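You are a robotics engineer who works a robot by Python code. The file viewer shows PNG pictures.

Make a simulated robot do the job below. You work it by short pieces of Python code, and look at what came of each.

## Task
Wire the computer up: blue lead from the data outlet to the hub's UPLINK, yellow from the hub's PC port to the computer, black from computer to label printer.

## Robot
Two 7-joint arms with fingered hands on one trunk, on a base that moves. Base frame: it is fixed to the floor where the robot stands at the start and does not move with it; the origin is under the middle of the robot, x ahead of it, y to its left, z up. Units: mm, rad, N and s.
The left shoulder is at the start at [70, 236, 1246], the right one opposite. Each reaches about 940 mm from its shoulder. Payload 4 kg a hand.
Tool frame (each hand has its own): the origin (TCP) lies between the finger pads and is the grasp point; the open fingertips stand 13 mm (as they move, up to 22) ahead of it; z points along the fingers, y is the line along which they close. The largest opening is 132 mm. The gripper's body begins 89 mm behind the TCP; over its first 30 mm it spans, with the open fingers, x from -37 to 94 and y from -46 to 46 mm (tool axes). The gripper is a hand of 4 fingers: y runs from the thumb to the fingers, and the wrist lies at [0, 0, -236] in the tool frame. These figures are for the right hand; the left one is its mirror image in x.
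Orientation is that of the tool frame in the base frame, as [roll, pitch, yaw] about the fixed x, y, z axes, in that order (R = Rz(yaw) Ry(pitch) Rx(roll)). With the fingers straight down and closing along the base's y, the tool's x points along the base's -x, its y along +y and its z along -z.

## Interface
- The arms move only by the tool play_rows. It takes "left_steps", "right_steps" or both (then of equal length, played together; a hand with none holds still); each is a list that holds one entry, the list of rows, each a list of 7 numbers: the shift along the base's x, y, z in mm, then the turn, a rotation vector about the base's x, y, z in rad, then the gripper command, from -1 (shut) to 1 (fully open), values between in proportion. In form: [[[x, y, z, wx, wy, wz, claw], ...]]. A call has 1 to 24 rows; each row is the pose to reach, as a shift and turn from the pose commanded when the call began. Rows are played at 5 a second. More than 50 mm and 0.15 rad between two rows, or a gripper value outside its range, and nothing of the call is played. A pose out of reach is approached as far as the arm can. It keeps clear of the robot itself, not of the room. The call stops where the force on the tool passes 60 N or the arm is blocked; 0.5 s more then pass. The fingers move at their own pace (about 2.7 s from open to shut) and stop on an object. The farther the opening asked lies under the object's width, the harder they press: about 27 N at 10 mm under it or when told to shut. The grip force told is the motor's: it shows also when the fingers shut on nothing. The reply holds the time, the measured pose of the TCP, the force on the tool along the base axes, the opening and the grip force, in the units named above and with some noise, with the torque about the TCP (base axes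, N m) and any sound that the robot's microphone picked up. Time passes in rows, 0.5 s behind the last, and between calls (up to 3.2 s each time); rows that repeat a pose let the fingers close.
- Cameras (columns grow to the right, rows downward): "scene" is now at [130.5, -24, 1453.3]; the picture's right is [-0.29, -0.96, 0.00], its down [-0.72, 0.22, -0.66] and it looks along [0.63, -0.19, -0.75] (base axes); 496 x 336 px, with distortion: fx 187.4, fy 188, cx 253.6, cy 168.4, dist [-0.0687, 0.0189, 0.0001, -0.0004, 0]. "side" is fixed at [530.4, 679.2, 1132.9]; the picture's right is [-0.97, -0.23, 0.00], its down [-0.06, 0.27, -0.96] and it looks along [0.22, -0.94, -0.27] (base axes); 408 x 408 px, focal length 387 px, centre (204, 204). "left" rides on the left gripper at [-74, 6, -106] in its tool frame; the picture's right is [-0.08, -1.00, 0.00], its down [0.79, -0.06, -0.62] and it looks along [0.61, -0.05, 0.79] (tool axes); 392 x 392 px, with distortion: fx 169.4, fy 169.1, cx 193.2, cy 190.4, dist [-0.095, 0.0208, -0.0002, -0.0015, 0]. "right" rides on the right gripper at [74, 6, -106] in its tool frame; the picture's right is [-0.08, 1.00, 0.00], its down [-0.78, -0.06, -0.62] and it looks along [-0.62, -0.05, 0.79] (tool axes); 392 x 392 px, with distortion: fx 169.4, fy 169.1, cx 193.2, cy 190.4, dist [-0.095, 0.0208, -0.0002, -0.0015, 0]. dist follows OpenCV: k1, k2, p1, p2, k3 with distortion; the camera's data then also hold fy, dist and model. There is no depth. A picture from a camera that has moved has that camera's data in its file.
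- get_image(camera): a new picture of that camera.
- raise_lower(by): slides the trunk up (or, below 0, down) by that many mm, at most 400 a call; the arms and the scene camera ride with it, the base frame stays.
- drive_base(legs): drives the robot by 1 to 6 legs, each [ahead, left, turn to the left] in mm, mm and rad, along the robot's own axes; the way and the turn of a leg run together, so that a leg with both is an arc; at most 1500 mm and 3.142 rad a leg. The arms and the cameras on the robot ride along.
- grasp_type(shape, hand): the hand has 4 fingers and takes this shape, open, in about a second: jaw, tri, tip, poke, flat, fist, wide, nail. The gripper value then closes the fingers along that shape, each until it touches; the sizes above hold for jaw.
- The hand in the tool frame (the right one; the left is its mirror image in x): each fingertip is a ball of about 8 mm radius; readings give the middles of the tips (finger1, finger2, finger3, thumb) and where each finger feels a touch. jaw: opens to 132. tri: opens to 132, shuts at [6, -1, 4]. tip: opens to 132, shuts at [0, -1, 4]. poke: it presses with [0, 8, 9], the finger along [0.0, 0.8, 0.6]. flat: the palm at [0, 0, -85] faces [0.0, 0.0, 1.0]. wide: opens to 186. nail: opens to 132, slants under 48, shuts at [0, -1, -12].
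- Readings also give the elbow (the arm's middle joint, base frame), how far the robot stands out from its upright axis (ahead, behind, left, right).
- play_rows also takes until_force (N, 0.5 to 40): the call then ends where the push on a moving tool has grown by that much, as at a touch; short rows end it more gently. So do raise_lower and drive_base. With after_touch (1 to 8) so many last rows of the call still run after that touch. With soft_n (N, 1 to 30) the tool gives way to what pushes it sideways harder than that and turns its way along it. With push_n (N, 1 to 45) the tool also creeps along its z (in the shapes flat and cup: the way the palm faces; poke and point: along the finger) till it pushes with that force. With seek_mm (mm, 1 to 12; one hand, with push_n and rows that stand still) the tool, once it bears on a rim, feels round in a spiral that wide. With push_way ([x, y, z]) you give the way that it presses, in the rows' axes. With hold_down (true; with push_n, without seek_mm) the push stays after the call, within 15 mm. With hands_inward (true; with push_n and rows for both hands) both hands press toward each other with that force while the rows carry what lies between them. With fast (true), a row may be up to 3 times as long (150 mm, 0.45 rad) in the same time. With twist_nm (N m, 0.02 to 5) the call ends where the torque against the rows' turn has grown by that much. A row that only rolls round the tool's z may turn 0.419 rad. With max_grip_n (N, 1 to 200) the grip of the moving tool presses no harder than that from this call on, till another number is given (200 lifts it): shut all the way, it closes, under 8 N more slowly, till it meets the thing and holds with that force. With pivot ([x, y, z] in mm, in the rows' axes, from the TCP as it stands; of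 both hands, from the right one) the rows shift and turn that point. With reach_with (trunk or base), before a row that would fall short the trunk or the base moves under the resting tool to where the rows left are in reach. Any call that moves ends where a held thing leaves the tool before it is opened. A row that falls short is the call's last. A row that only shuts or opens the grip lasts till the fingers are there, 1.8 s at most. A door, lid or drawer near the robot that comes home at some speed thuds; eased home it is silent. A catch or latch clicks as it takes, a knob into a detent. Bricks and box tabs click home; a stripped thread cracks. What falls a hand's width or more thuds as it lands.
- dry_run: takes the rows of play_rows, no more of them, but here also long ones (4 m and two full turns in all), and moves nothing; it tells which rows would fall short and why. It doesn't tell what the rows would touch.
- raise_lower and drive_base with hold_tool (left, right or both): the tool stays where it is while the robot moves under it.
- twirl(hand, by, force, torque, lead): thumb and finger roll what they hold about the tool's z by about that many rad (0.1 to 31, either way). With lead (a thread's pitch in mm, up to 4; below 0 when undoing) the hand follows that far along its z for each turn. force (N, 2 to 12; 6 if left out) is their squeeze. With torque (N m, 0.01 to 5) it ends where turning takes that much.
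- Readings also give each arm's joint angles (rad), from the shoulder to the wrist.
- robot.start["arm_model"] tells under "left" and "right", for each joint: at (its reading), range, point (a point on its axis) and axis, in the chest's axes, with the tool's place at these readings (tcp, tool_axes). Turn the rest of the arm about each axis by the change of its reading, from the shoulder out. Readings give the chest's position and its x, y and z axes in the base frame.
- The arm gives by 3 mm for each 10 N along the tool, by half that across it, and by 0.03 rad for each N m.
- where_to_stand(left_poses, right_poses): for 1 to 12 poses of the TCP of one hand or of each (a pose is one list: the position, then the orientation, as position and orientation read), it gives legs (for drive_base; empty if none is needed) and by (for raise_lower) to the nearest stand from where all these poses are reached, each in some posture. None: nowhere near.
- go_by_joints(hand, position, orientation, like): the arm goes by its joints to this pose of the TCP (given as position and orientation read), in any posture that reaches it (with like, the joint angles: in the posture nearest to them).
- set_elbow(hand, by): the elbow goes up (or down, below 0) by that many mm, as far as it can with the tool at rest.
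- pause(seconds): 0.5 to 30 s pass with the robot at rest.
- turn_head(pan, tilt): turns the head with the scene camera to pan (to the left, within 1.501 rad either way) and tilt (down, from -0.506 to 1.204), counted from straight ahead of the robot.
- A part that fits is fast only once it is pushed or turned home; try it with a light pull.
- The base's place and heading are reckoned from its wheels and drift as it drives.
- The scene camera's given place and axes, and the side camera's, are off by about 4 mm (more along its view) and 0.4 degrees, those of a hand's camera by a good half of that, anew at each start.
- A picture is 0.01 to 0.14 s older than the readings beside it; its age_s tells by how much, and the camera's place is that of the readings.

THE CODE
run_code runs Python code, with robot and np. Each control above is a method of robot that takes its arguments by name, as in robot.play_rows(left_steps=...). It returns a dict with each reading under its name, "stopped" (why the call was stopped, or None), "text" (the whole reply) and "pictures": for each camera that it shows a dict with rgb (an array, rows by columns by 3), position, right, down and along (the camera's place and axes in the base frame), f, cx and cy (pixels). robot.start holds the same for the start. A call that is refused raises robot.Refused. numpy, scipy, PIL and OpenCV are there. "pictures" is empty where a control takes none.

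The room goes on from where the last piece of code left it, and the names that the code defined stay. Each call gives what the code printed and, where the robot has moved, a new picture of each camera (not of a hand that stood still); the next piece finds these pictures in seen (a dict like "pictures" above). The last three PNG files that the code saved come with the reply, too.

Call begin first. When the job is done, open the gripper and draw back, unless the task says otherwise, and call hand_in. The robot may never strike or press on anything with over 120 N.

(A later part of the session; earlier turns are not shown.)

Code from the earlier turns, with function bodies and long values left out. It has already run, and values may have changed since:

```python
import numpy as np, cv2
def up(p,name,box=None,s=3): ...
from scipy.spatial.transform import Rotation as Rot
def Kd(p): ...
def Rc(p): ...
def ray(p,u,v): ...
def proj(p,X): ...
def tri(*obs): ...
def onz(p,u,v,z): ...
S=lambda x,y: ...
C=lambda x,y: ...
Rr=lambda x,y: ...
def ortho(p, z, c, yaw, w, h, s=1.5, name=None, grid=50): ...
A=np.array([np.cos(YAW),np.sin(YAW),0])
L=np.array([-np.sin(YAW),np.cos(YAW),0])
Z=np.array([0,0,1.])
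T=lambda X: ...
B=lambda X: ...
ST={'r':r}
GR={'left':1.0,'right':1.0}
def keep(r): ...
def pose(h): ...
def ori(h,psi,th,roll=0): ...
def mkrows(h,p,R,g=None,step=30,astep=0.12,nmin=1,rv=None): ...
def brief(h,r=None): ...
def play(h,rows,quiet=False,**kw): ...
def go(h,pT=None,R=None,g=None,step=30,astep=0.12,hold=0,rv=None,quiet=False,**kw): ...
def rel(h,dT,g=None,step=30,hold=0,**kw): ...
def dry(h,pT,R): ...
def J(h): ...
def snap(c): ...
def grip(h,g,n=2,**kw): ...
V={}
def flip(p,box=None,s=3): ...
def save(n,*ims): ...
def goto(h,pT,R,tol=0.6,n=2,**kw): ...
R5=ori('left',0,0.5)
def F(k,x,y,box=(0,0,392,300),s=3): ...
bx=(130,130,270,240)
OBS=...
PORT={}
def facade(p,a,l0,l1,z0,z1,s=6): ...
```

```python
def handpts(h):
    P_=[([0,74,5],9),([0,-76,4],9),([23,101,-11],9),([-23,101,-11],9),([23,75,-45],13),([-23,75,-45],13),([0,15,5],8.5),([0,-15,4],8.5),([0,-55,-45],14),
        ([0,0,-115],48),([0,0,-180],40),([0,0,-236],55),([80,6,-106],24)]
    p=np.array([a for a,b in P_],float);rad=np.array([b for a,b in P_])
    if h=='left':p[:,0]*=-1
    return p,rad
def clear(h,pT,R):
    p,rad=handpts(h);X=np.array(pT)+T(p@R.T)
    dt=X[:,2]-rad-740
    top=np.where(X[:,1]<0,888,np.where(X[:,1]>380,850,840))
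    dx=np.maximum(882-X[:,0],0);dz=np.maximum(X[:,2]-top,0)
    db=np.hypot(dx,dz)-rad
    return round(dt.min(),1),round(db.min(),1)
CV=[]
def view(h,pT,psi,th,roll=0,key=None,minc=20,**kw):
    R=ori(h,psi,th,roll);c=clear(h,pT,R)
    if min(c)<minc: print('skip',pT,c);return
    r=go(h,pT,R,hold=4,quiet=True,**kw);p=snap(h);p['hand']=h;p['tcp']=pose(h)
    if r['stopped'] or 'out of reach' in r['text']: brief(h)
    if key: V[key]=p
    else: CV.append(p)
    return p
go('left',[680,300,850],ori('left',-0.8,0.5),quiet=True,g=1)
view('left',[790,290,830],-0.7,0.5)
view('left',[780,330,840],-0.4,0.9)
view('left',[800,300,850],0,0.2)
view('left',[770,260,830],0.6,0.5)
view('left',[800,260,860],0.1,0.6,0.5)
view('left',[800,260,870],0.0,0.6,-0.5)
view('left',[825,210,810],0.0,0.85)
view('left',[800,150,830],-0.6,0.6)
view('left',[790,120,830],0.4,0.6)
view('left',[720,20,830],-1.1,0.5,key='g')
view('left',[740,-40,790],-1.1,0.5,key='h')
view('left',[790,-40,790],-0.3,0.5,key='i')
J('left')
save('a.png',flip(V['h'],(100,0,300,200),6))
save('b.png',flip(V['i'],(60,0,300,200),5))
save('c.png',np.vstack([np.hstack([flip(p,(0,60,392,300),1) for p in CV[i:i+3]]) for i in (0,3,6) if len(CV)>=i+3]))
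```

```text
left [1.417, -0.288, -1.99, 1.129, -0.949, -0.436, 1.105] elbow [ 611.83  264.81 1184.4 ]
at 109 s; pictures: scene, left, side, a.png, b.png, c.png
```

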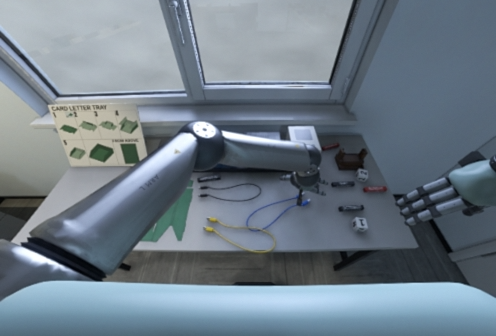

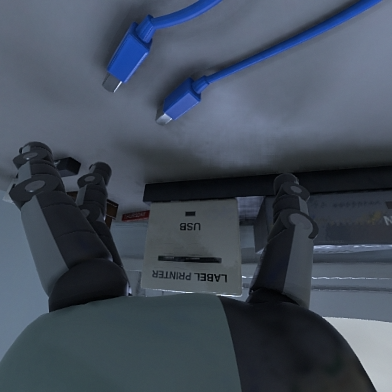

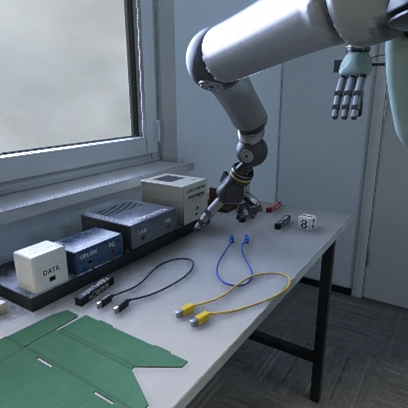

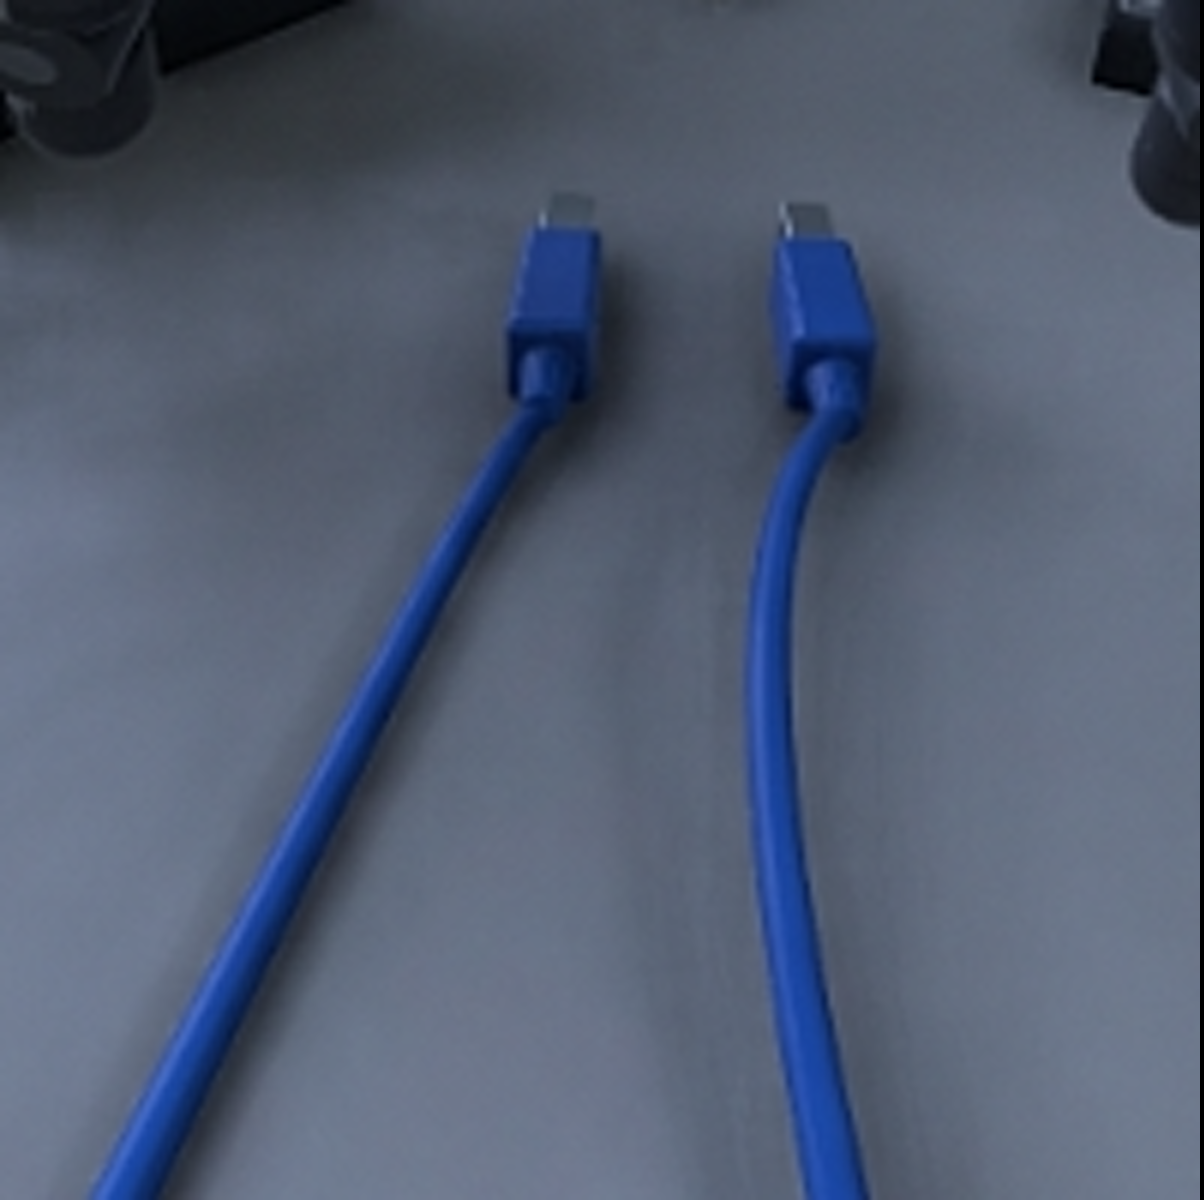

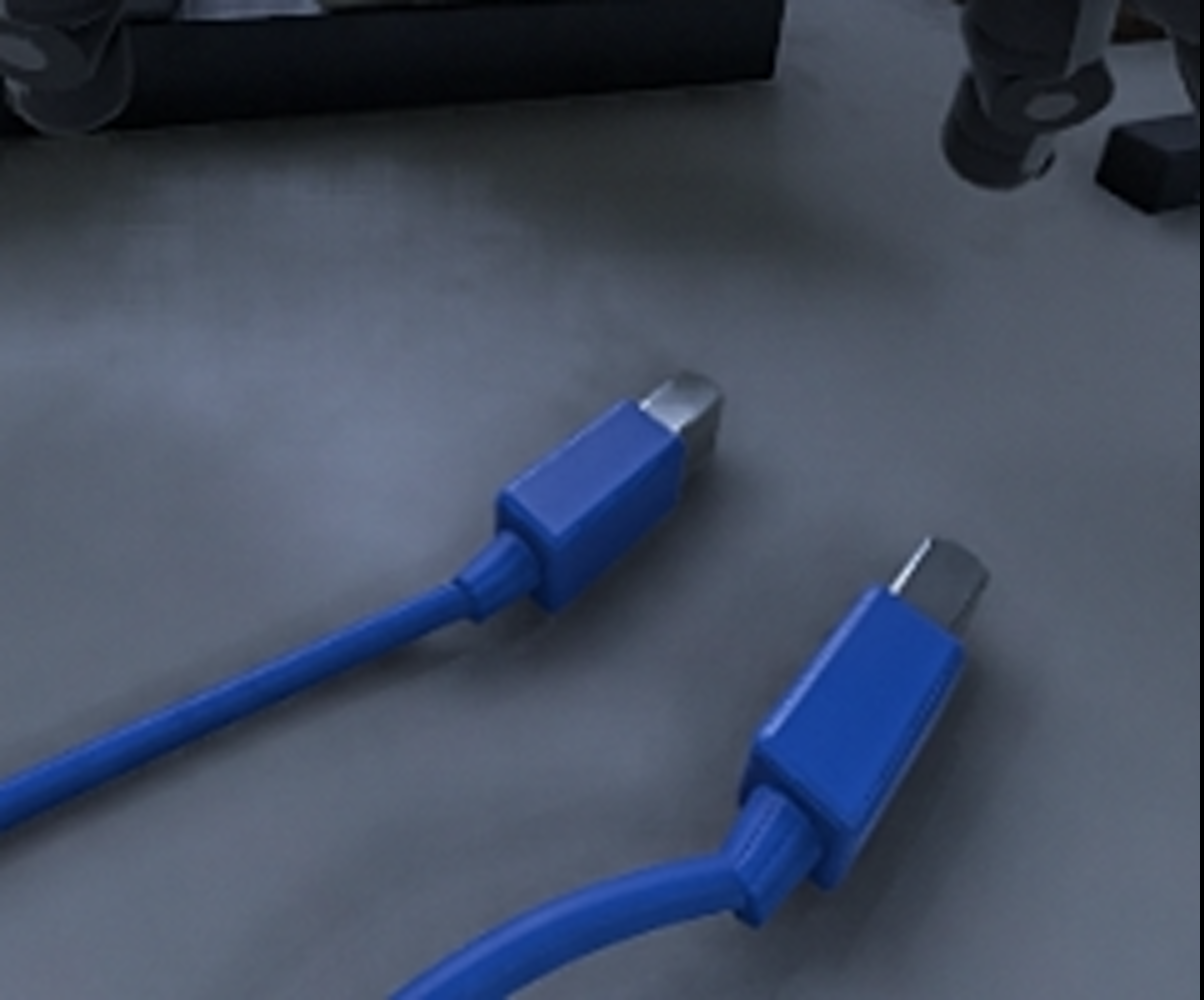

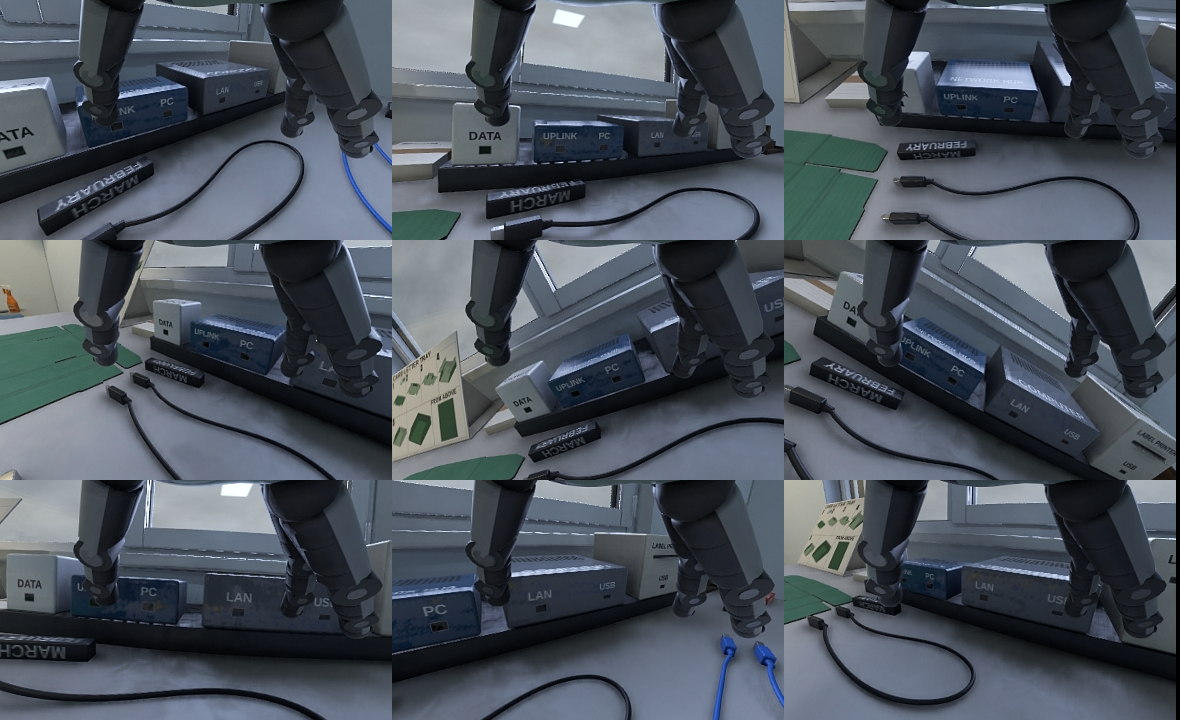

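```python
go('left',[720,100,900],ori('left',-0.5,0.5),quiet=True)
go('left',[640,520,980],ori('left',-0.5,0.4))
keep(robot.grasp_type(shape='tip',hand='right'));GR['right']=1
go('right',[700,-50,900],ori('right',0.3,0.5));J('right')
view('right',[825,-70,815],0,0.5,key='r1')
view('right',[825,65,815],0,0.5,key='r2')
view('right',[790,40,830],0.7,0.5)
view('right',[780,60,840],-0.5,0.5)
view('right',[800,110,850],0,0.2)
view('right',[800,110,860],0.0,0.6,0.5)
view('right',[800,110,870],0.1,0.6,-0.5)
view('right',[825,165,810],0.0,0.85)
view('right',[790,220,830],0.6,0.6)
view('right',[825,265,815],0.1,0.6)
view('right',[790,330,830],0.8,0.5)
J('right')
RV=[p for p in CV if p['hand']=='right']
save('c.png',np.vstack([np.hstack([flip(p,(0,60,392,300),1) for p in RV[i:i+3]]) for i in (0,3,6) if len(RV)>=i+3]))
```

```text
left T [639.04 518.09 978.2 ] psi -0.506 th 0.397 roll 0.001 F [-0.78 -0.19  0.7 ] gap 132.2 grip 0.1 stop None t 115.1
    ["left joints allow a turn about the tool's z of: [3.142, -2.793]"]
right T [700.1  -48.82 901.  ] psi 0.300 th 0.496 roll -0.002 F [0.28 0.1  0.  ] gap 131.7 grip 0.1 stop None t 119.7
    ["right joints allow a turn about the tool's z of: [2.094, -4.014]"]
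right [-1.086, 2.279, 0.688, 2.349, -0.705, -0.522, 0.923] elbow [ 516.87 -333.61 1340.  ]
right T [785.47 -65.65 844.3 ] psi 0.101 th 0.503 roll 0.001 F [-0.12  0.6  -0.2 ] gap 131.7 grip 0.1 stop None t 121.8
    ['right hand out of reach, approached as far as the arm can: row 5 (row 5: joint 1, 2 at its end (1 is at the shoulder); short by 25.0 mm and 0.052 rad)', "right joints allow a turn about the tool's z of: [1.92, -4.014]"]
right T [785.07 -66.01 844.3 ] psi 0.100 th 0.502 roll 0.001 F [ 0.2  -0.25  0.3 ] gap 131.7 grip 0.0 stop None t 122.2
    ['right hand out of reach, approached as far as the arm can: row 1 (row 1: joint 1, 2 at its end (1 is at the shoulder); short by 27.0 mm and 0.017 rad)', "right joints allow a turn about the tool's z of: [1.92, -4.014]"]
right T [785.21 -54.96 845.7 ] psi 0.160 th 0.502 roll 0.008 F [ 0.27 -0.43  0.3 ] gap 131.7 grip 0.0 stop None t 122.8
    ['right hand out of reach, approached as far as the arm can: row 1 (row 1: joint 1, 2 at its end (1 is at the shoulder); short by 12.0 mm and 0.052 rad)', "right joints allow a turn about the tool's z of: [1.92, -4.014]"]
right T [786.43 -55.36 844.5 ] psi 0.153 th 0.501 roll 0.008 F [0.12 0.26 0.2 ] gap 131.7 grip 0.1 stop None t 123.2
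    ['right hand out of reach, approached as far as the arm can: row 1 (row 1: joint 1, 2 at its end (1 is at the shoulder); short by 20.0 mm and 0.105 rad)', "right joints allow a turn about the tool's z of: [1.92, -4.014]"]
right T [785.48 -53.37 846.3 ] psi 0.153 th 0.501 roll 0.008 F [-0.62 -0.34 -0.8 ] gap 131.7 grip 0.0 stop None t 123.6
    ['right hand out of reach, approached as far as the arm can: row 1 (row 1: joint 1, 2 at its end (1 is at the shoulder); short by 25.0 mm and 0.052 rad)', "right joints allow a turn about the tool's z of: [1.92, -4.014]"]
right T [784.83 -45.07 849.  ] psi 0.144 th 0.504 roll 0.036 F [-0.69 -0.15  0.5 ] gap 131.7 grip 0.1 stop None t 124.1
    ['right hand out of reach, approached as far as the arm can: row 1 (row 1: joint 1, 2 at its end (1 is at the shoulder); short by 20.0 mm and 0.052 rad)', "right joints allow a turn about the tool's z of: [1.92, -4.014]"]
right T [784.78 -45.2  849.3 ] psi 0.144 th 0.504 roll 0.036 F [ 1.77 -0.73 -0.2 ] gap 131.7 grip 0.1 stop None t 124.5
    ['right hand out of reach, approached as far as the arm can: row 1 (row 1: joint 1, 2 at its end (1 is at the shoulder); short by 25.0 mm and 0.087 rad)', "right joints allow a turn about the tool's z of: [1.92, -4.014]"]
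right T [784.6  -43.88 848.1 ] psi 0.144 th 0.504 roll 0.036 F [-0.37 -0.14  0.9 ] gap 131.7 grip 0.0 stop None t 124.9
    ['right hand out of reach, approached as far as the arm can: row 1 (row 1: joint 1, 2 at its end (1 is at the shoulder); short by 27.0 mm and 0.052 rad)', "right joints allow a turn about the tool's z of: [1.92, -4.014]"]
right T [784.3  -40.78 851.  ] psi 0.153 th 0.511 roll 0.042 F [-0.33  0.3  -0.2 ] gap 131.7 grip 0.0 stop None t 125.6
    ['right hand out of reach, approached as far as the arm can: row 1 (row 1: joint 1, 2 at its end (1 is at the shoulder); short by 27.0 mm and 0.052 rad)', "right joints allow a turn about the tool's z of: [1.92, -4.014]"]
right T [785.04 -39.33 851.  ] psi 0.153 th 0.510 roll 0.042 F [ 0.78 -0.67  0.2 ] gap 131.7 grip 0.0 stop None t 126.1
    ['right hand out of reach, approached as far as the arm can: row 1 (row 1: joint 1, 2 at its end (1 is at the shoulder); short by 27.0 mm and 0.017 rad)', "right joints allow a turn about the tool's z of: [1.92, -4.014]"]
right T [784.96 -38.83 851.5 ] psi 0.164 th 0.513 roll 0.041 F [-0.63 -0.02 -1.4 ] gap 131.7 grip 0.1 stop None t 126.8
    ['right hand out of reach, approached as far as the arm can: row 1 (row 1: joint 1, 2 at its end (1 is at the shoulder); short by 28.0 mm and 0.052 rad)', "right joints allow a turn about the tool's z of: [1.92, -4.014]"]
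right [-1.152, 2.557, 0.562, 2.044, -0.464, -0.436, 1.065] elbow [ 575.39 -257.56 1341.4 ]
at 127 s; pictures: scene, right, left, side, c.png
```

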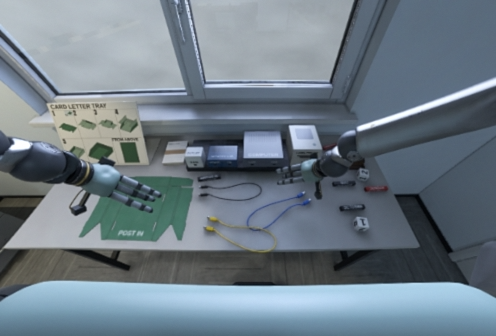

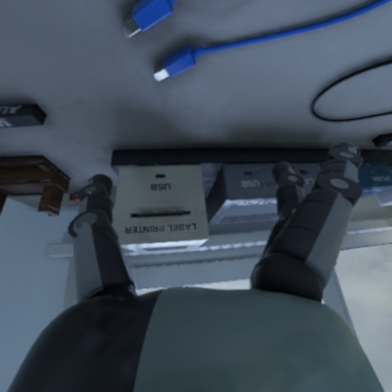

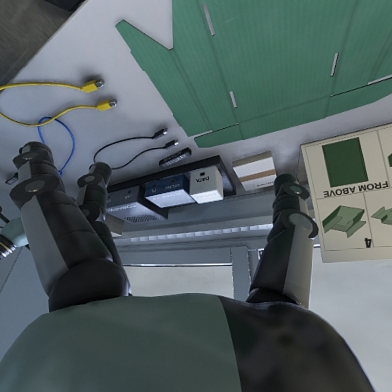

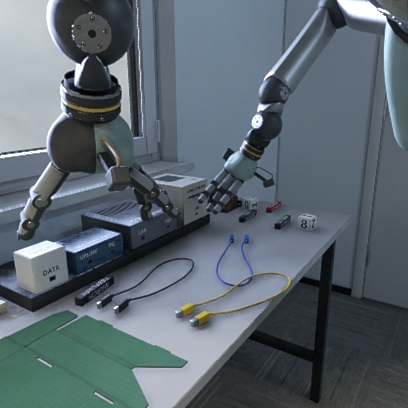

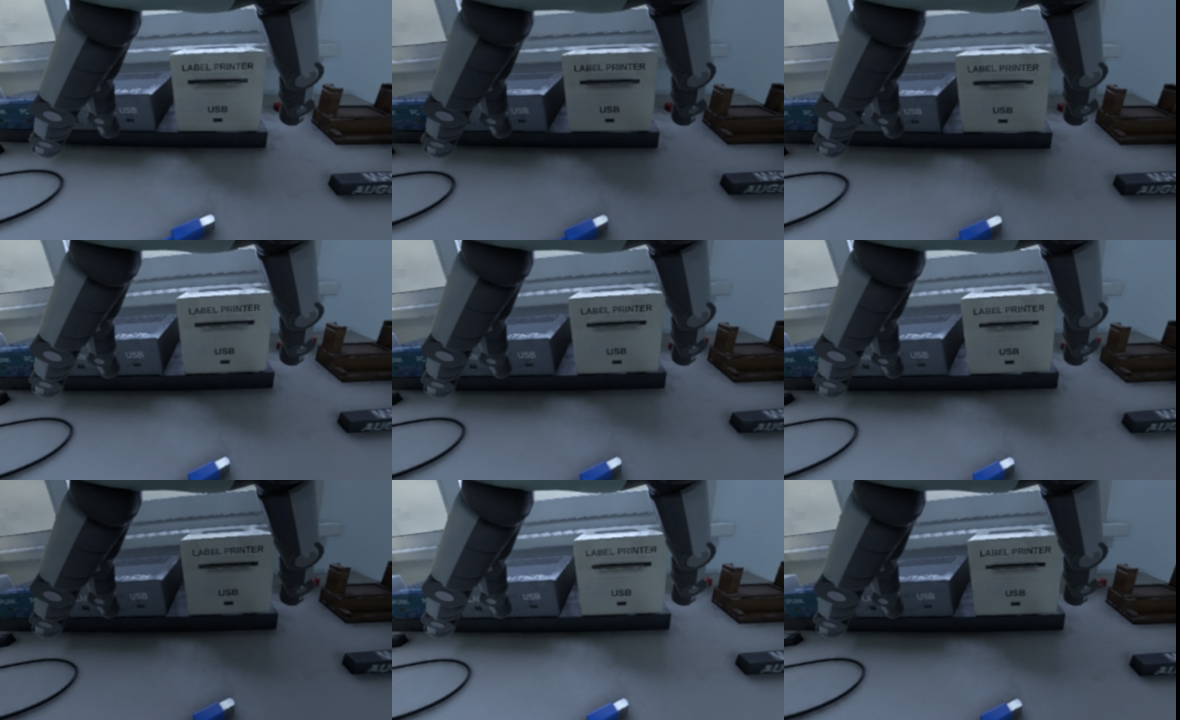

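```python
CV=[p for p in CV if p['hand']=='left']
AM=robot.start['arm_model']
def fk(h,q,full=False):
    m=AM[h];R=np.eye(3);t=np.zeros(3);pts=[]
    for i in range(7):
        p=np.array(m['point'][i]);pts.append(R@p+t)
        Ri=Rot.from_rotvec(np.array(m['axis'][i])*(q[i]-m['at'][i])).as_matrix()
        t=t+R@(p-Ri@p);R=R@Ri
    r=ST['r'];Cx=np.array(r['chest axes']).T;c=np.array(r['chest position'])
    X=c+Cx@(R@np.array(m['tcp'])+t);Rt=Cx@R@np.array(m['tool_axes']).T
    if full: return X,Rt,[c+Cx@p for p in pts]
    return X,Rt
for h in ['left','right']:
    X,Rt=fk(h,ST['r'][h+'_joint angles']);print(T(X),T(pose(h)[0]),Rot.from_matrix(Rt@pose(h)[1].T).magnitude())
X,Rt,pts=fk('right',[1.689, 0.298, -2.021, 1.887, -1.134, -0.518, 1.559],True);print(T(X),T(Rt.T),T(np.array(pts)))
go('right',[680,-130,1000],ori('right',0.15,0.4));J('right')
```

```text
[636.85 520.38 979.68] [640.94 520.72 977.2 ] 0.003415675134960918
[781.56 -36.17 854.69] [784.96 -38.83 851.5 ] 0.003102922509552376
[776.   101.4  867.99] [[-0.88  0.   -0.48]
 [ 0.    1.    0.  ]
 [ 0.48  0.   -0.88]] [[ 291.91   -5.25 1244.27]
 [ 291.99  -78.54 1244.39]
 [ 390.9  -109.12 1256.25]
 [ 631.6  -153.39 1271.24]
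 [ 663.7   100.89 1153.77]
 [ 662.44  101.38 1075.32]
 [ 688.87  101.33 1027.09]]
right T [ 679.34 -129.35 1000.1 ] psi 0.143 th 0.404 roll 0.002 F [-0.28  0.75  0.  ] gap 131.7 grip 0.1 stop None t 128.6
    ["right joints allow a turn about the tool's z of: [1.92, -4.014]"]
right [-0.511, 2.155, 0.464, 2.431, -0.908, -0.122, 1.066] elbow [ 417.8  -365.01 1408.3 ]
at 129 s; pictures: scene, right, side
```

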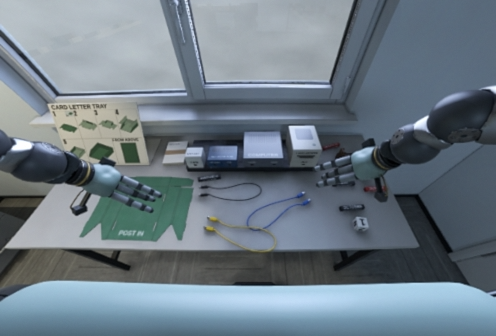

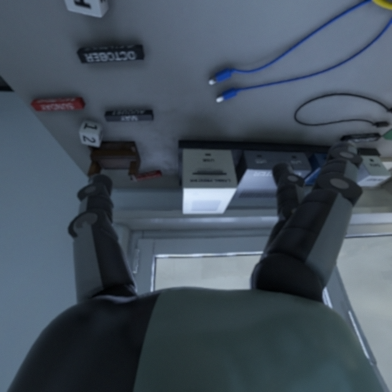

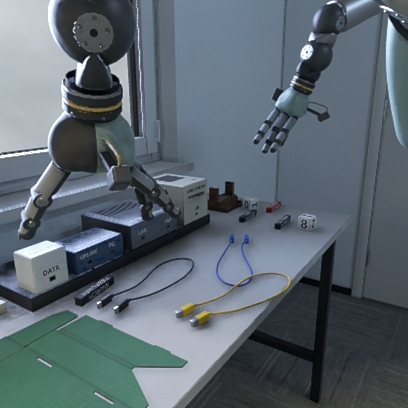

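```python
go('right',[660,-150,1080],ori('right',0.15,0.4))
Rn=ori('right',0.15,0.4)
try:
    r=keep(robot.go_by_joints(hand='right',position=list(map(float,B([680,-150,1050]))),orientation=list(map(float,Rot.from_matrix(Rn).as_euler('xyz'))),like=[2.0,0.85,-2.1,2.2,-1.0,-0.2,1.0]))
    brief('right');J('right')
except robot.Refused as e: print(e)
```

```text
right T [ 660.4  -149.54 1078.5 ] psi 0.150 th 0.401 roll -0.001 F [0.56 1.06 0.6 ] gap 131.7 grip 0.1 stop None t 129.6
    ["right joints allow a turn about the tool's z of: [1.92, -4.014]"]
right T [ 680.55 -150.35 1049.1 ] psi 0.150 th 0.395 roll -0.001 F [ 0.87 -0.32  0.  ] gap 131.7 grip 0.1 stop None t 135.3
right [2.204, 1.272, -1.944, 2.395, -1.37, -0.031, 0.963] elbow [ 402.44 -405.1  1323.4 ]
at 135 s; pictures: scene, right, side
```

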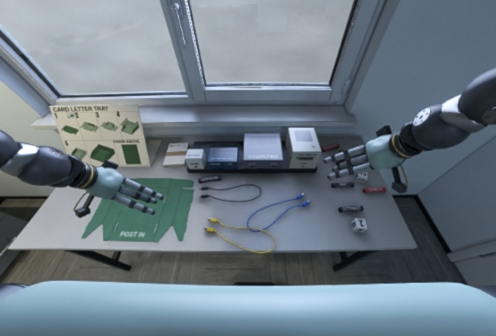

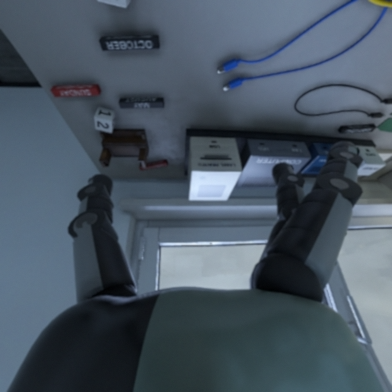

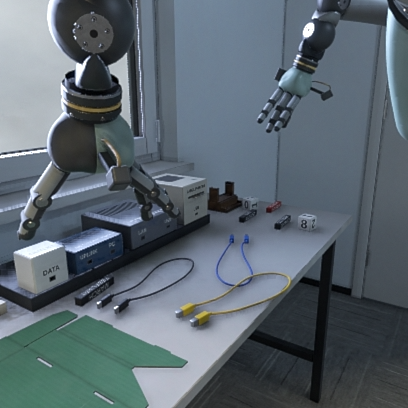

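```python
def view(h,pT,psi,th,roll=0,key=None,minc=20,**kw):
    R=ori(h,psi,th,roll);c=clear(h,pT,R)
    if min(c)<minc: print('skip',pT,c);return
    r=go(h,pT,R,hold=4,quiet=True,**kw)
    if r['stopped'] or 'out of reach' in r['text']:
        brief(h);J(h);raise RuntimeError('short')
    p=snap(h);p['hand']=h;p['tcp']=pose(h)
    if key: V[key]=p
    else: CV.append(p)
    return p
go('right',[720,-70,900],ori('right',0.1,0.5),quiet=True)
view('right',[825,-70,815],0,0.5)
view('right',[790,-60,830],0.6,0.5)
view('right',[825,65,815],0,0.5)
view('right',[790,40,830],0.7,0.5)
view('right',[780,60,840],-0.5,0.5)
view('right',[800,110,850],0,0.2)
view('right',[800,110,860],0.0,0.6,0.5)
view('right',[800,110,870],0.1,0.6,-0.5)
view('right',[825,165,810],0.0,0.85)
view('right',[790,220,830],0.6,0.6)
view('right',[825,265,815],0.1,0.6)
view('right',[790,300,830],0.8,0.5)
J('right')
RV=[p for p in CV if p['hand']=='right']
save('c.png',np.vstack([np.hstack([flip(p,(0,60,392,300),1) for p in RV[i:i+3]]) for i in (0,3,6,9) if len(RV)>=i+3]))
```

```text
right [1.587, 0.0, -2.103, 1.475, -0.641, -0.258, 0.651] elbow [ 639.03  -53.34 1251.5 ]
at 163 s; pictures: scene, right, side, c.png
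```

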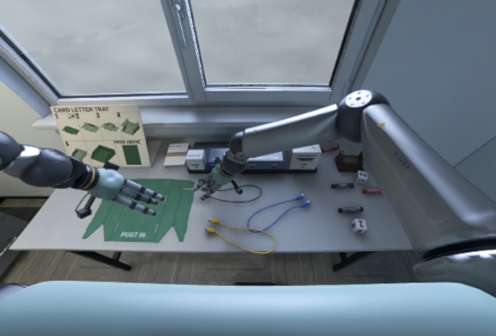

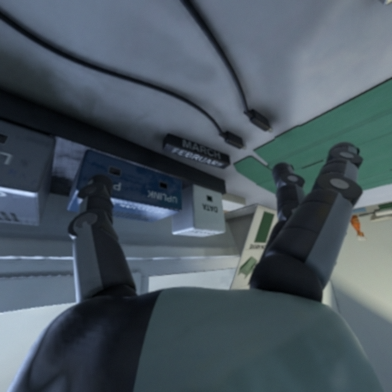

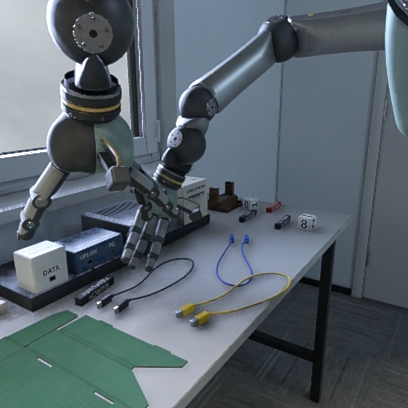

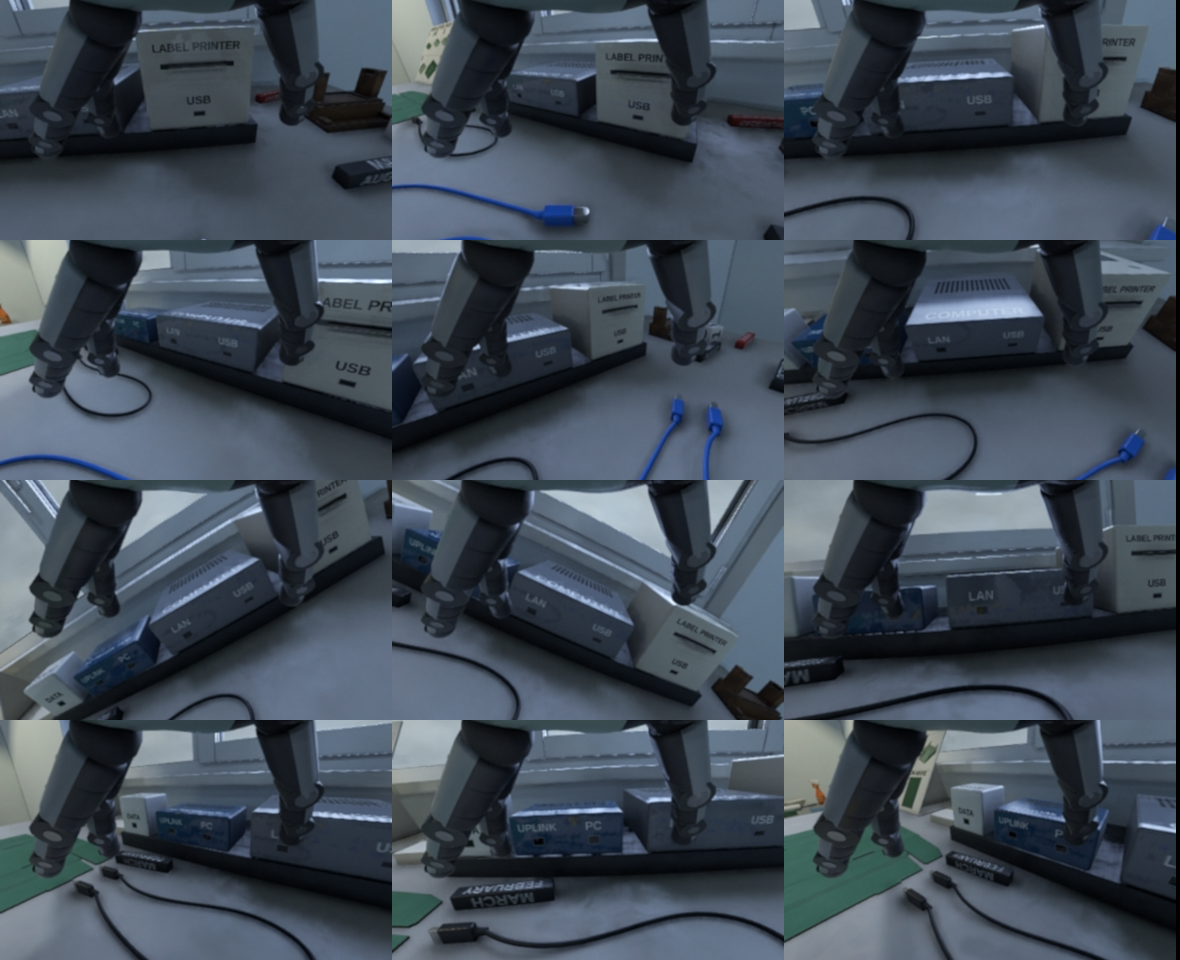

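```python
from scipy.optimize import least_squares
for k in ['a','b','c','d','e','f','p1','p2','p3','p4','p5','p6']: V[k]['hand']='left'
refs=dict(data='p6',up='p5',pc='p4',lan='p3',usb='p2',prn='p1')
def ona(p,u,v,a):
    o,r=ray(p,u,v);o=T(o);r=T(r);return o+r*(a-o[0])/r[0]
ctr={k:ona(*[o for o in OBS[k] if o[0] is V[refs[k]]][0],884) for k in refs}
print(ctr)
views=[V[k] for k in ['a','b','c','p1','p2','p3','p4','p5','p6','i']]+CV
def gray(im): return cv2.GaussianBlur(im.astype(np.float32).mean(2),(0,0),2)
s=4;M=[]
for k in refs:
    c=ctr[k];w=20 if k in('data','up') else 15
    tp=gray(facade(V[refs[k]],884,c[1]+w,c[1]-w,c[2]+7,c[2]+25,s))
    for i,p in enumerate(views):
        cc=B([884,c[1],c[2]+16]);d=cc-p['position'];dist=np.linalg.norm(d)
        if d@p['along']/dist<0.65 or d@A/dist<0.55 or dist>380: continue
        im=gray(facade(p,884,c[1]+w+10,c[1]-w-10,c[2]-3,c[2]+35,s))
        m=cv2.matchTemplate(im,tp,cv2.TM_CCOEFF_NORMED);_,mx,_,(x,y)=cv2.minMaxLoc(m)
        if mx<0.8 or min(x,y)<1 or max(x,y)>m.shape[0]-2: continue
        dx=.5*(m[y,x-1]-m[y,x+1])/(m[y,x-1]-2*m[y,x]+m[y,x+1]);dy=.5*(m[y-1,x]-m[y+1,x])/(m[y-1,x]-2*m[y,x]+m[y+1,x])
        X=B([884,c[1]-((x+dx)/s-10),c[2]+16-((y+dy)/s-10)])
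        M.append((k,i,proj(p,X),mx))
print(len(M),{k:sum(m[0]==k for m in M) for k in refs})
def corr(p,e):
    q=dict(p);R=Rc(p);q['position']=p['position']+R@e[:3];R2=R@Rot.from_rotvec(e[3:6]/1000).as_matrix()
    q['right'],q['down'],q['along']=R2.T;return q
keys=list(refs)
def res(x):
    e={'left':x[:6],'right':x[6:12]};X=x[12:].reshape(-1,3);out=[]
    for k,i,uv,mx in M:
        p=views[i];out+=list(proj(corr(p,e[p['hand']]),B(X[keys.index(k)]))-uv)
    return np.r_[np.array(out)/0.4,x[[0,1,2,6,7,8]]/2.5,x[[3,4,5,9,10,11]]/5]
x0=np.r_[np.zeros(12),np.concatenate([ctr[k]+[0,0,16] for k in keys])]
so=least_squares(res,x0,loss='soft_l1');x=so.x
print('rms0',res(x0)[:-12].std()*.4,'rms',res(x)[:-12].std()*.4)
print(x[:6],x[6:12]);print(x[12:].reshape(-1,3)-[0,0,16])
print(np.sqrt(np.diag(np.linalg.inv(so.jac.T@so.jac)))[:18])
rr=res(x)[:-12].reshape(-1,2)*.4
for i in range(len(views)): print(i,views[i]['hand'],[(m[0],np.round(r_,1).tolist()) for m,r_ in zip(M,rr) if m[1]==i])
```

```text
{'data': array([884.  , 424.87, 790.11]), 'up': array([884.  , 332.47, 789.59]), 'pc': array([884.  , 267.77, 789.9 ]), 'lan': array([884.  , 165.38, 789.56]), 'usb': array([884.  ,  64.91, 790.84]), 'prn': array([884.  , -68.99, 791.55])}
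69 {'data': 8, 'up': 12, 'pc': 18, 'lan': 13, 'usb': 12, 'prn': 6}
rms0 1.2680752173593008 rms 0.4885963901956224
[-0.27 -1.31 -0.48 -8.48 -0.4   0.69] [ 0.43  0.31 -3.39  1.56  3.6   2.18]
[[883.32 424.79 790.1 ]
 [884.66 332.55 789.33]
 [884.86 266.74 789.91]
 [886.19 165.82 790.1 ]
 [888.56  65.11 789.64]
 [889.43 -70.01 789.7 ]]
[0.74 0.74 0.4  2.78 2.41 1.19 0.67 0.84 0.4  3.2  2.46 1.5  0.68 0.59 0.48 0.6  0.52 0.46]
0 left [('data', [-0.6, 0.3]), ('up', [-0.8, 0.1])]
1 left [('data', [0.5, 0.2]), ('pc', [0.6, 0.3]), ('lan', [1.1, 0.3]), ('usb', [1.2, 0.3])]
2 left [('pc', [-1.1, 0.1]), ('usb', [-1.7, 0.3])]
3 left [('lan', [0.0, 0.1]), ('prn', [-0.1, -0.1])]
4 left [('pc', [0.6, 0.2]), ('usb', [0.0, 0.0])]
5 left [('up', [-0.6, 0.7]), ('lan', [0.4, 0.8])]
6 left [('data', [-0.5, -0.0]), ('pc', [-0.7, -0.1])]
7 left [('up', [0.3, -0.3]), ('pc', [0.1, -0.1])]
8 left [('data', [0.3, -0.5])]
9 left [('prn', [0.3, 0.1])]
10 left [('pc', [0.3, 1.0]), ('lan', [0.6, 0.8])]
11 left [('data', [-0.0, 0.2]), ('up', [0.0, 0.0]), ('pc', [-0.2, 0.1]), ('lan', [0.2, 0.1])]
12 left [('up', [0.5, -0.1]), ('pc', [0.6, -0.1])]
13 left [('data', [0.4, 0.1]), ('up', [0.4, 0.4]), ('pc', [0.2, 0.5])]
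14 left [('data', [-0.0, -0.5]), ('up', [-0.3, -0.4]), ('pc', [-0.3, -0.4])]
15 left [('up', [0.1, -1.3]), ('pc', [-0.1, -1.4]), ('lan', [-0.2, -1.3]), ('usb', [-0.1, -1.4])]
16 left [('data', [-0.1, 0.0]), ('pc', [-0.5, -0.1]), ('lan', [-0.4, -0.1])]
17 left [('pc', [0.1, -0.4]), ('lan', [-0.2, -0.2]), ('usb', [-0.3, -0.3])]
18 left [('pc', [-0.3, -0.1]), ('lan', [-0.2, 0.2])]
19 right [('prn', [0.0, 0.4])]
20 right [('prn', [0.0, 0.2])]
21 right [('pc', [-0.0, -0.0]), ('usb', [0.4, 0.1])]
22 right [('usb', [0.3, -0.1]), ('prn', [-0.1, -0.9])]
23 right [('usb', [0.1, 0.7])]
24 right [('lan', [-0.3, -1.4]), ('usb', [-0.5, -1.0])]
25 right [('up', [-0.1, -0.2]), ('pc', [-0.1, -0.4]), ('lan', [0.0, -0.2]), ('usb', [-0.7, 0.0])]
26 right [('lan', [-0.1, 0.1]), ('usb', [0.1, 0.0]), ('prn', [0.2, -0.1])]
27 right [('lan', [0.1, -0.4])]
28 right [('up', [-0.0, 0.3]), ('pc', [-0.1, 0.2])]
29 right [('up', [0.1, 0.7]), ('pc', [0.1, 0.7]), ('usb', [0.4, 0.3])]
30 right [('up', [-0.3, -0.1])]
at 163 s; pictures: none, as the robot has not moved
```

```python
ECAM={'left':x[:6].copy(),'right':x[6:12].copy()}
PORT={k:v for k,v in zip(keys,x[12:].reshape(-1,3)-[0,0,16])}
PSI0=0.012
V0=dict(V)
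for k in list(V):
    V[k]=corr(V[k],ECAM[V[k]['hand']])
def snap(c,n=3):
    ps=[];tc=[]
    for i in range(n):
        r=robot.get_image(camera=c);ps.append(r['pictures'][c])
        if c+'_position' in r: tc.append(r)
    p=dict(ps[0])
    for a in ['position','right','down','along']: p[a]=np.mean([q[a] for q in ps],0)
    p['rgb']=np.mean([q['rgb'] for q in ps],0).round().astype(np.uint8)
    p['raw']=np.array([np.r_[q['position'],np.array(q['along'])*1000] for q in ps])
    if c in ECAM: p=corr(p,ECAM[c]);p['hand']=c
    return p
p=snap('right',5);print(p['raw']);print(robot.get_image(camera='right').keys())
bh=(100,0,300,200);bi=(60,0,300,200)
pts={}
for n,a,b in [('fl',(531,229),(628,398)),('fr',(601,231),(684,437)),('rr',(594,333),(550,541)),('rl',(506,331),(497,494)),('brr',(590,398),(555,612)),('tipl',(550,194),(680,373)),('tipr',(595,196),(724,397)),('boot',(541,405),(466,598)),
              ('2fl',(777,239),(874,586)),('2fr',(848,240),(966,646)),('2rr',(876,342),(848,836)),('2rl',(790,341),(752,752)),('2brr',(870,410),(830,890))]:
    X,e=tri(F('h',*a,bh,6),F('i',*b,bi,5));pts[n]=T(X);print(n,T(X),e)
print(np.linalg.norm(pts['fl']-pts['fr']),np.linalg.norm(pts['fr']-pts['rr']),np.linalg.norm(pts['rr']-pts['brr']))
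```

```text
[[ 739.1  -38.8  887.7  851.5  351.2 -389.5]
 [ 739.1  -38.8  887.7  851.5  351.2 -389.5]
 [ 739.1  -38.8  887.7  851.5  351.2 -389.5]
 [ 739.1  -38.8  887.7  851.5  351.2 -389.5]
 [ 739.1  -38.8  887.7  851.5  351.2 -389.5]]
dict_keys(['stopped', 'text', 'taken', 'pictures'])
fl [763.66 -51.31 752.96] [0.48 0.48]
fr [753.51 -55.95 754.16] [0.09 0.09]
rr [740.74 -33.41 754.88] [0.49 0.49]
rl [751.82 -29.11 752.26] [0.45 0.45]
brr [741.21 -34.65 741.29] [0.42 0.42]
tipl [766.19 -60.46 753.95] [0.71 0.71]
tipr [760.32 -65.2  753.42] [0.48 0.48]
boot [741.3  -23.11 748.37] [0.74 0.74]
2fl [728.27 -69.61 753.89] [0.75 0.75]
2fr [718.62 -75.19 754.39] [0.45 0.45]
2rr [706.16 -52.33 754.82] [0.55 0.55]
2rl [716.15 -47.55 753.38] [1.23 1.23]
2brr [706.01 -53.42 742.25] [0.11 0.11]
11.226175992778476 25.916300707399873 13.64738213198926
at 163 s; pictures: none, as the robot has not moved
```

```python
MNT={}
for h in ['left','right']:
    ts=[];Rs=[]
    for p in CV:
        if p['hand']==h:
            t,R=p['tcp'];ts.append((p['position']-t)@R);Rs.append(R.T@Rc(p))
    Rm=Rot.from_matrix(Rs).mean();print(h,np.mean(ts,0),np.std(ts,0),(Rot.from_matrix(Rs)*Rm.inv()).as_rotvec().std(0)*1000)
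    MNT[h]=(np.mean(ts,0),Rm.as_matrix())
for i in range(6):
    r=keep(robot.pause(seconds=0.5));p=robot.get_image(camera='right')['pictures']['right']
    print(r['right_position'],r['right_orientation'],p['position'],p['along']*1000,r['right_wrist_force'])
```

```text
left [ -73.68    5.96 -105.84] [0.71 1.01 1.01] [1.23 1.35 0.51]
right [  73.38    6.76 -105.67] [0.93 0.6  0.76] [1.32 1.1  1.25]
[844.5, 4.3, 831.6] [3.14, 0.508, -2.703] [739.  -38.8 887.7] [ 851.6  350.9 -389.6] [0.8, -0.5, -0.2]
[844.5, 4.3, 831.6] [3.14, 0.508, -2.703] [739.  -38.7 887.6] [ 851.5  350.9 -389.6] [-0.5, 0.3, 0.6]
[844.5, 4.3, 831.6] [3.14, 0.508, -2.703] [739.  -38.7 887.7] [ 851.6  350.9 -389.6] [0.1, -0.3, 0.8]
[844.5, 4.3, 831.6] [3.14, 0.508, -2.703] [739.  -38.7 887.7] [ 851.6  350.9 -389.6] [0.0, 0.0, 0.2]
[844.5, 4.3, 831.6] [3.14, 0.508, -2.703] [739.  -38.7 887.7] [ 851.6  350.9 -389.6] [0.6, -0.1, -0.6]
[844.6, 4.3, 831.6] [3.14, 0.508, -2.703] [739.  -38.8 887.7] [ 851.6  350.9 -389.6] [-0.8, -0.4, -0.2]
at 166 s; pictures: scene, side
```

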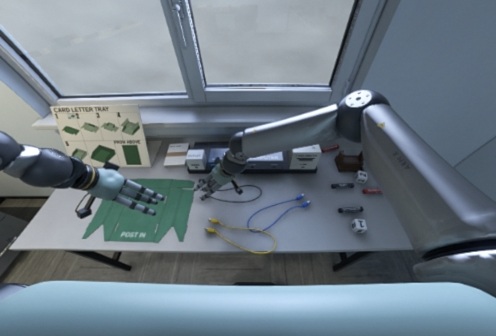

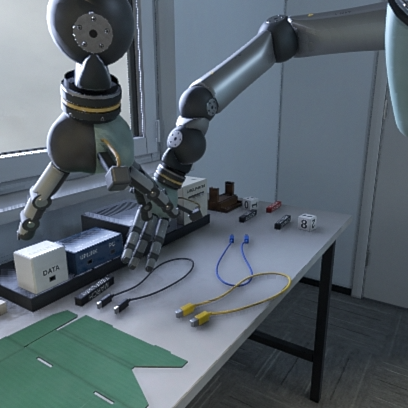

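```python
def topmap(p,z,a0,a1,l0,l1,s=2,grid=50,lines=True):
    uu,vv=np.meshgrid(np.arange(int((l1-l0)*s)),np.arange(int((a1-a0)*s)))
    X=(a1-vv/s)[...,None]*A+(l1-uu/s)[...,None]*L+z*Z
    Xf=X.reshape(-1,3);m=proj(p,Xf).reshape(uu.shape+(2,)).astype(np.float32)
    d=Xf-p['position'];bad=((d@p['along'])/np.linalg.norm(d,axis=1)<0.4).reshape(uu.shape);m[bad]=-10
    im=cv2.remap(p['rgb'],m[...,0],m[...,1],cv2.INTER_CUBIC)
    if grid:
        ov=im.copy()
        for g in np.arange(np.ceil(l0/grid)*grid,l1,grid):
            x_=int((l1-g)*s);cv2.line(ov,(x_,0),(x_,im.shape[0] if lines else 8),(255,60,60),1);cv2.putText(im,'%d'%g,(x_+2,12),0,.4,(255,255,0))
        for g in np.arange(np.ceil(a0/grid)*grid,a1,grid):
            y_=int((a1-g)*s);cv2.line(ov,(0,y_),(im.shape[1] if lines else 8,y_),(255,60,60),1);cv2.putText(im,'%d'%g,(2,y_-2),0,.4,(255,255,0))
        im=cv2.addWeighted(im,.75,ov,.25,0)
    return im
go('right',[760,200,900],ori('right',1.0,0.3),quiet=True)
keep(robot.grasp_type(shape='jaw',hand='right'));GR['right']=1
p=view('right',[775,180,900],1.57,0.0,key='t1',g=-0.55);J('right')
save('a.png',topmap(p,742,560,900,0,480,2.5))
dry('right',[775,165,755],ori('right',1.57,0))
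dry('right',[815,-130,755],ori('right',1.57,0))
```

```text
right [1.887, -0.061, -2.246, 1.4, -0.927, 0.422, -0.077] elbow [ 628.96  -36.07 1353.1 ]
every row is in reach
right fingertips at the last pose, as now bent (base frame): [[757.0, -130.0, 751.0], [765.0, -108.0, 751.0], [773.0, -87.0, 751.0], [808.0, -124.0, 752.0]]
every row is in reach
right fingertips at the last pose, as now bent (base frame): [[691.0, -420.0, 751.0], [699.0, -399.0, 751.0], [707.0, -377.0, 751.0], [742.0, -415.0, 752.0]]
at 171 s; pictures: scene, right, side, a.png
```

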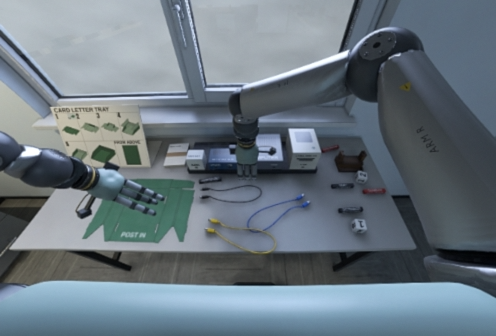

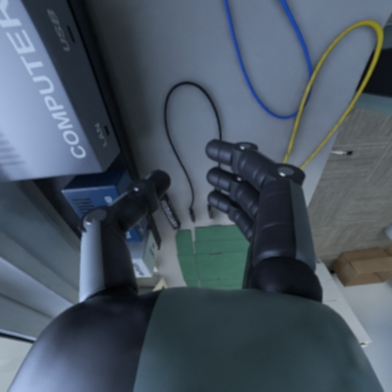

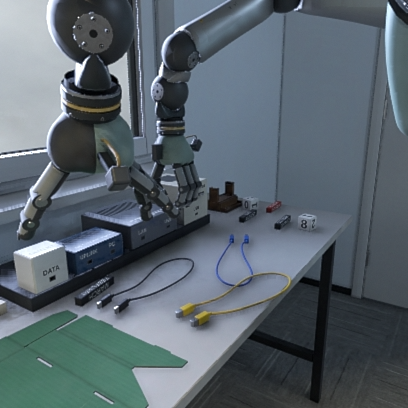

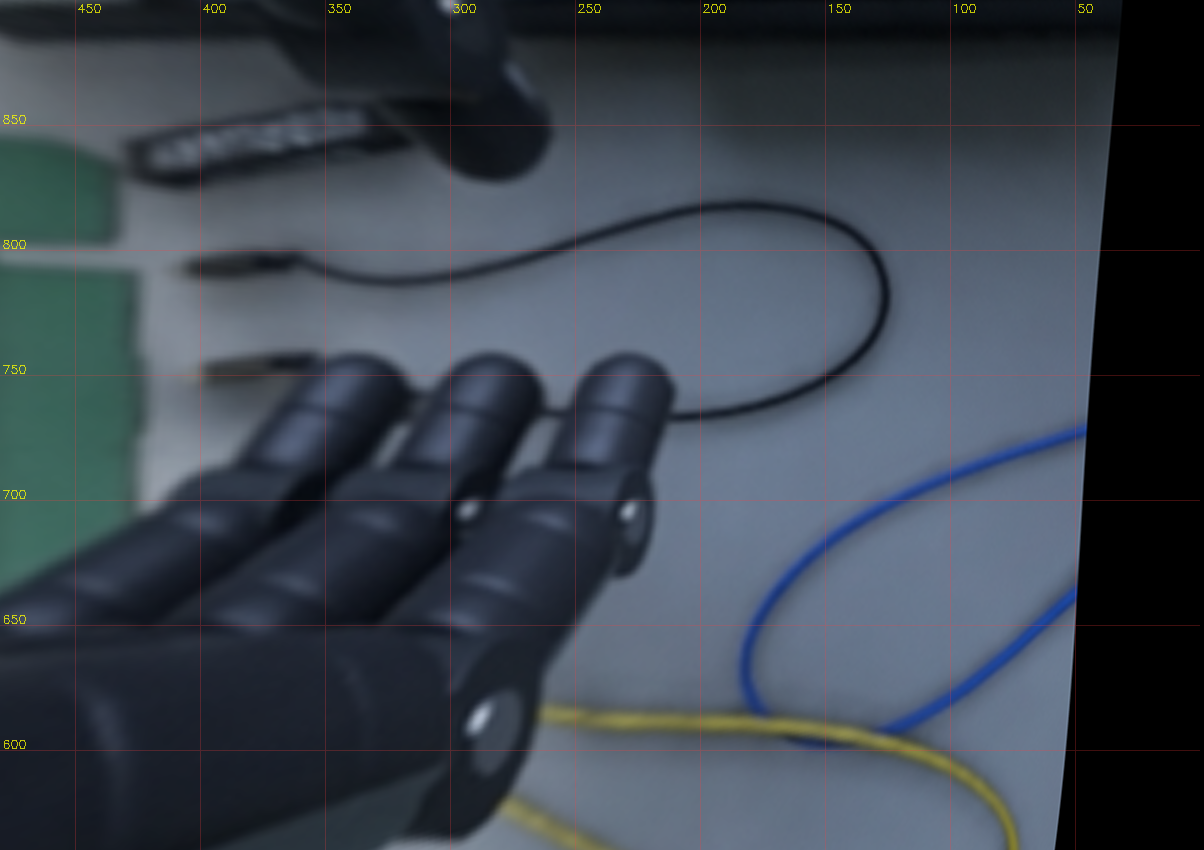

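```python
R0=ori('right',1.57,0)
go('right',[777,190,780],R0,g=-0.62,hold=1)
r=rel('right',[0,0,-35],step=2.5,until_force=2.0)
print(r['right_fingertips'])
pp,RR=pose('right');print(T(pp+np.array(r['right_fingertips'])@RR.T))
```

```text
right T [776.83 191.87 779.8 ] psi 1.569 th -0.001 roll 0.005 F [-0.06 -0.13  0.3 ] gap 25.7 grip 0.0 stop None t 172.4
    ["right joints allow a turn about the tool's z of: [3.665, -2.967]"]
right T [778.42 191.61 755.3 ] psi 1.566 th -0.001 roll 0.005 F [1.04 0.07 0.1 ] gap 25.8 grip 0.1 stop stopped in row 12 (right hand): the force on the tool changed by as much as was asked; the commanded pose now lies on the row's line, as far along as the tool got t 175.4
    ["right joints allow a turn about the tool's z of: [3.84, -2.967]", "stopped in row 12 (right hand): the force on the tool changed by as much as was asked; the commanded pose now lies on the row's line, as far along as the tool got"]
[[23.2, 21.2, 4.5], [-0.1, 20.5, 4.9], [-23.0, 21.4, 4.7], [-0.2, -21.6, 2.6]]
[[757.08 168.52 750.92]
 [757.9  191.81 750.49]
 [757.12 214.72 750.68]
 [800.01 191.7  752.6 ]]
at 175 s; pictures: scene, right, side
```

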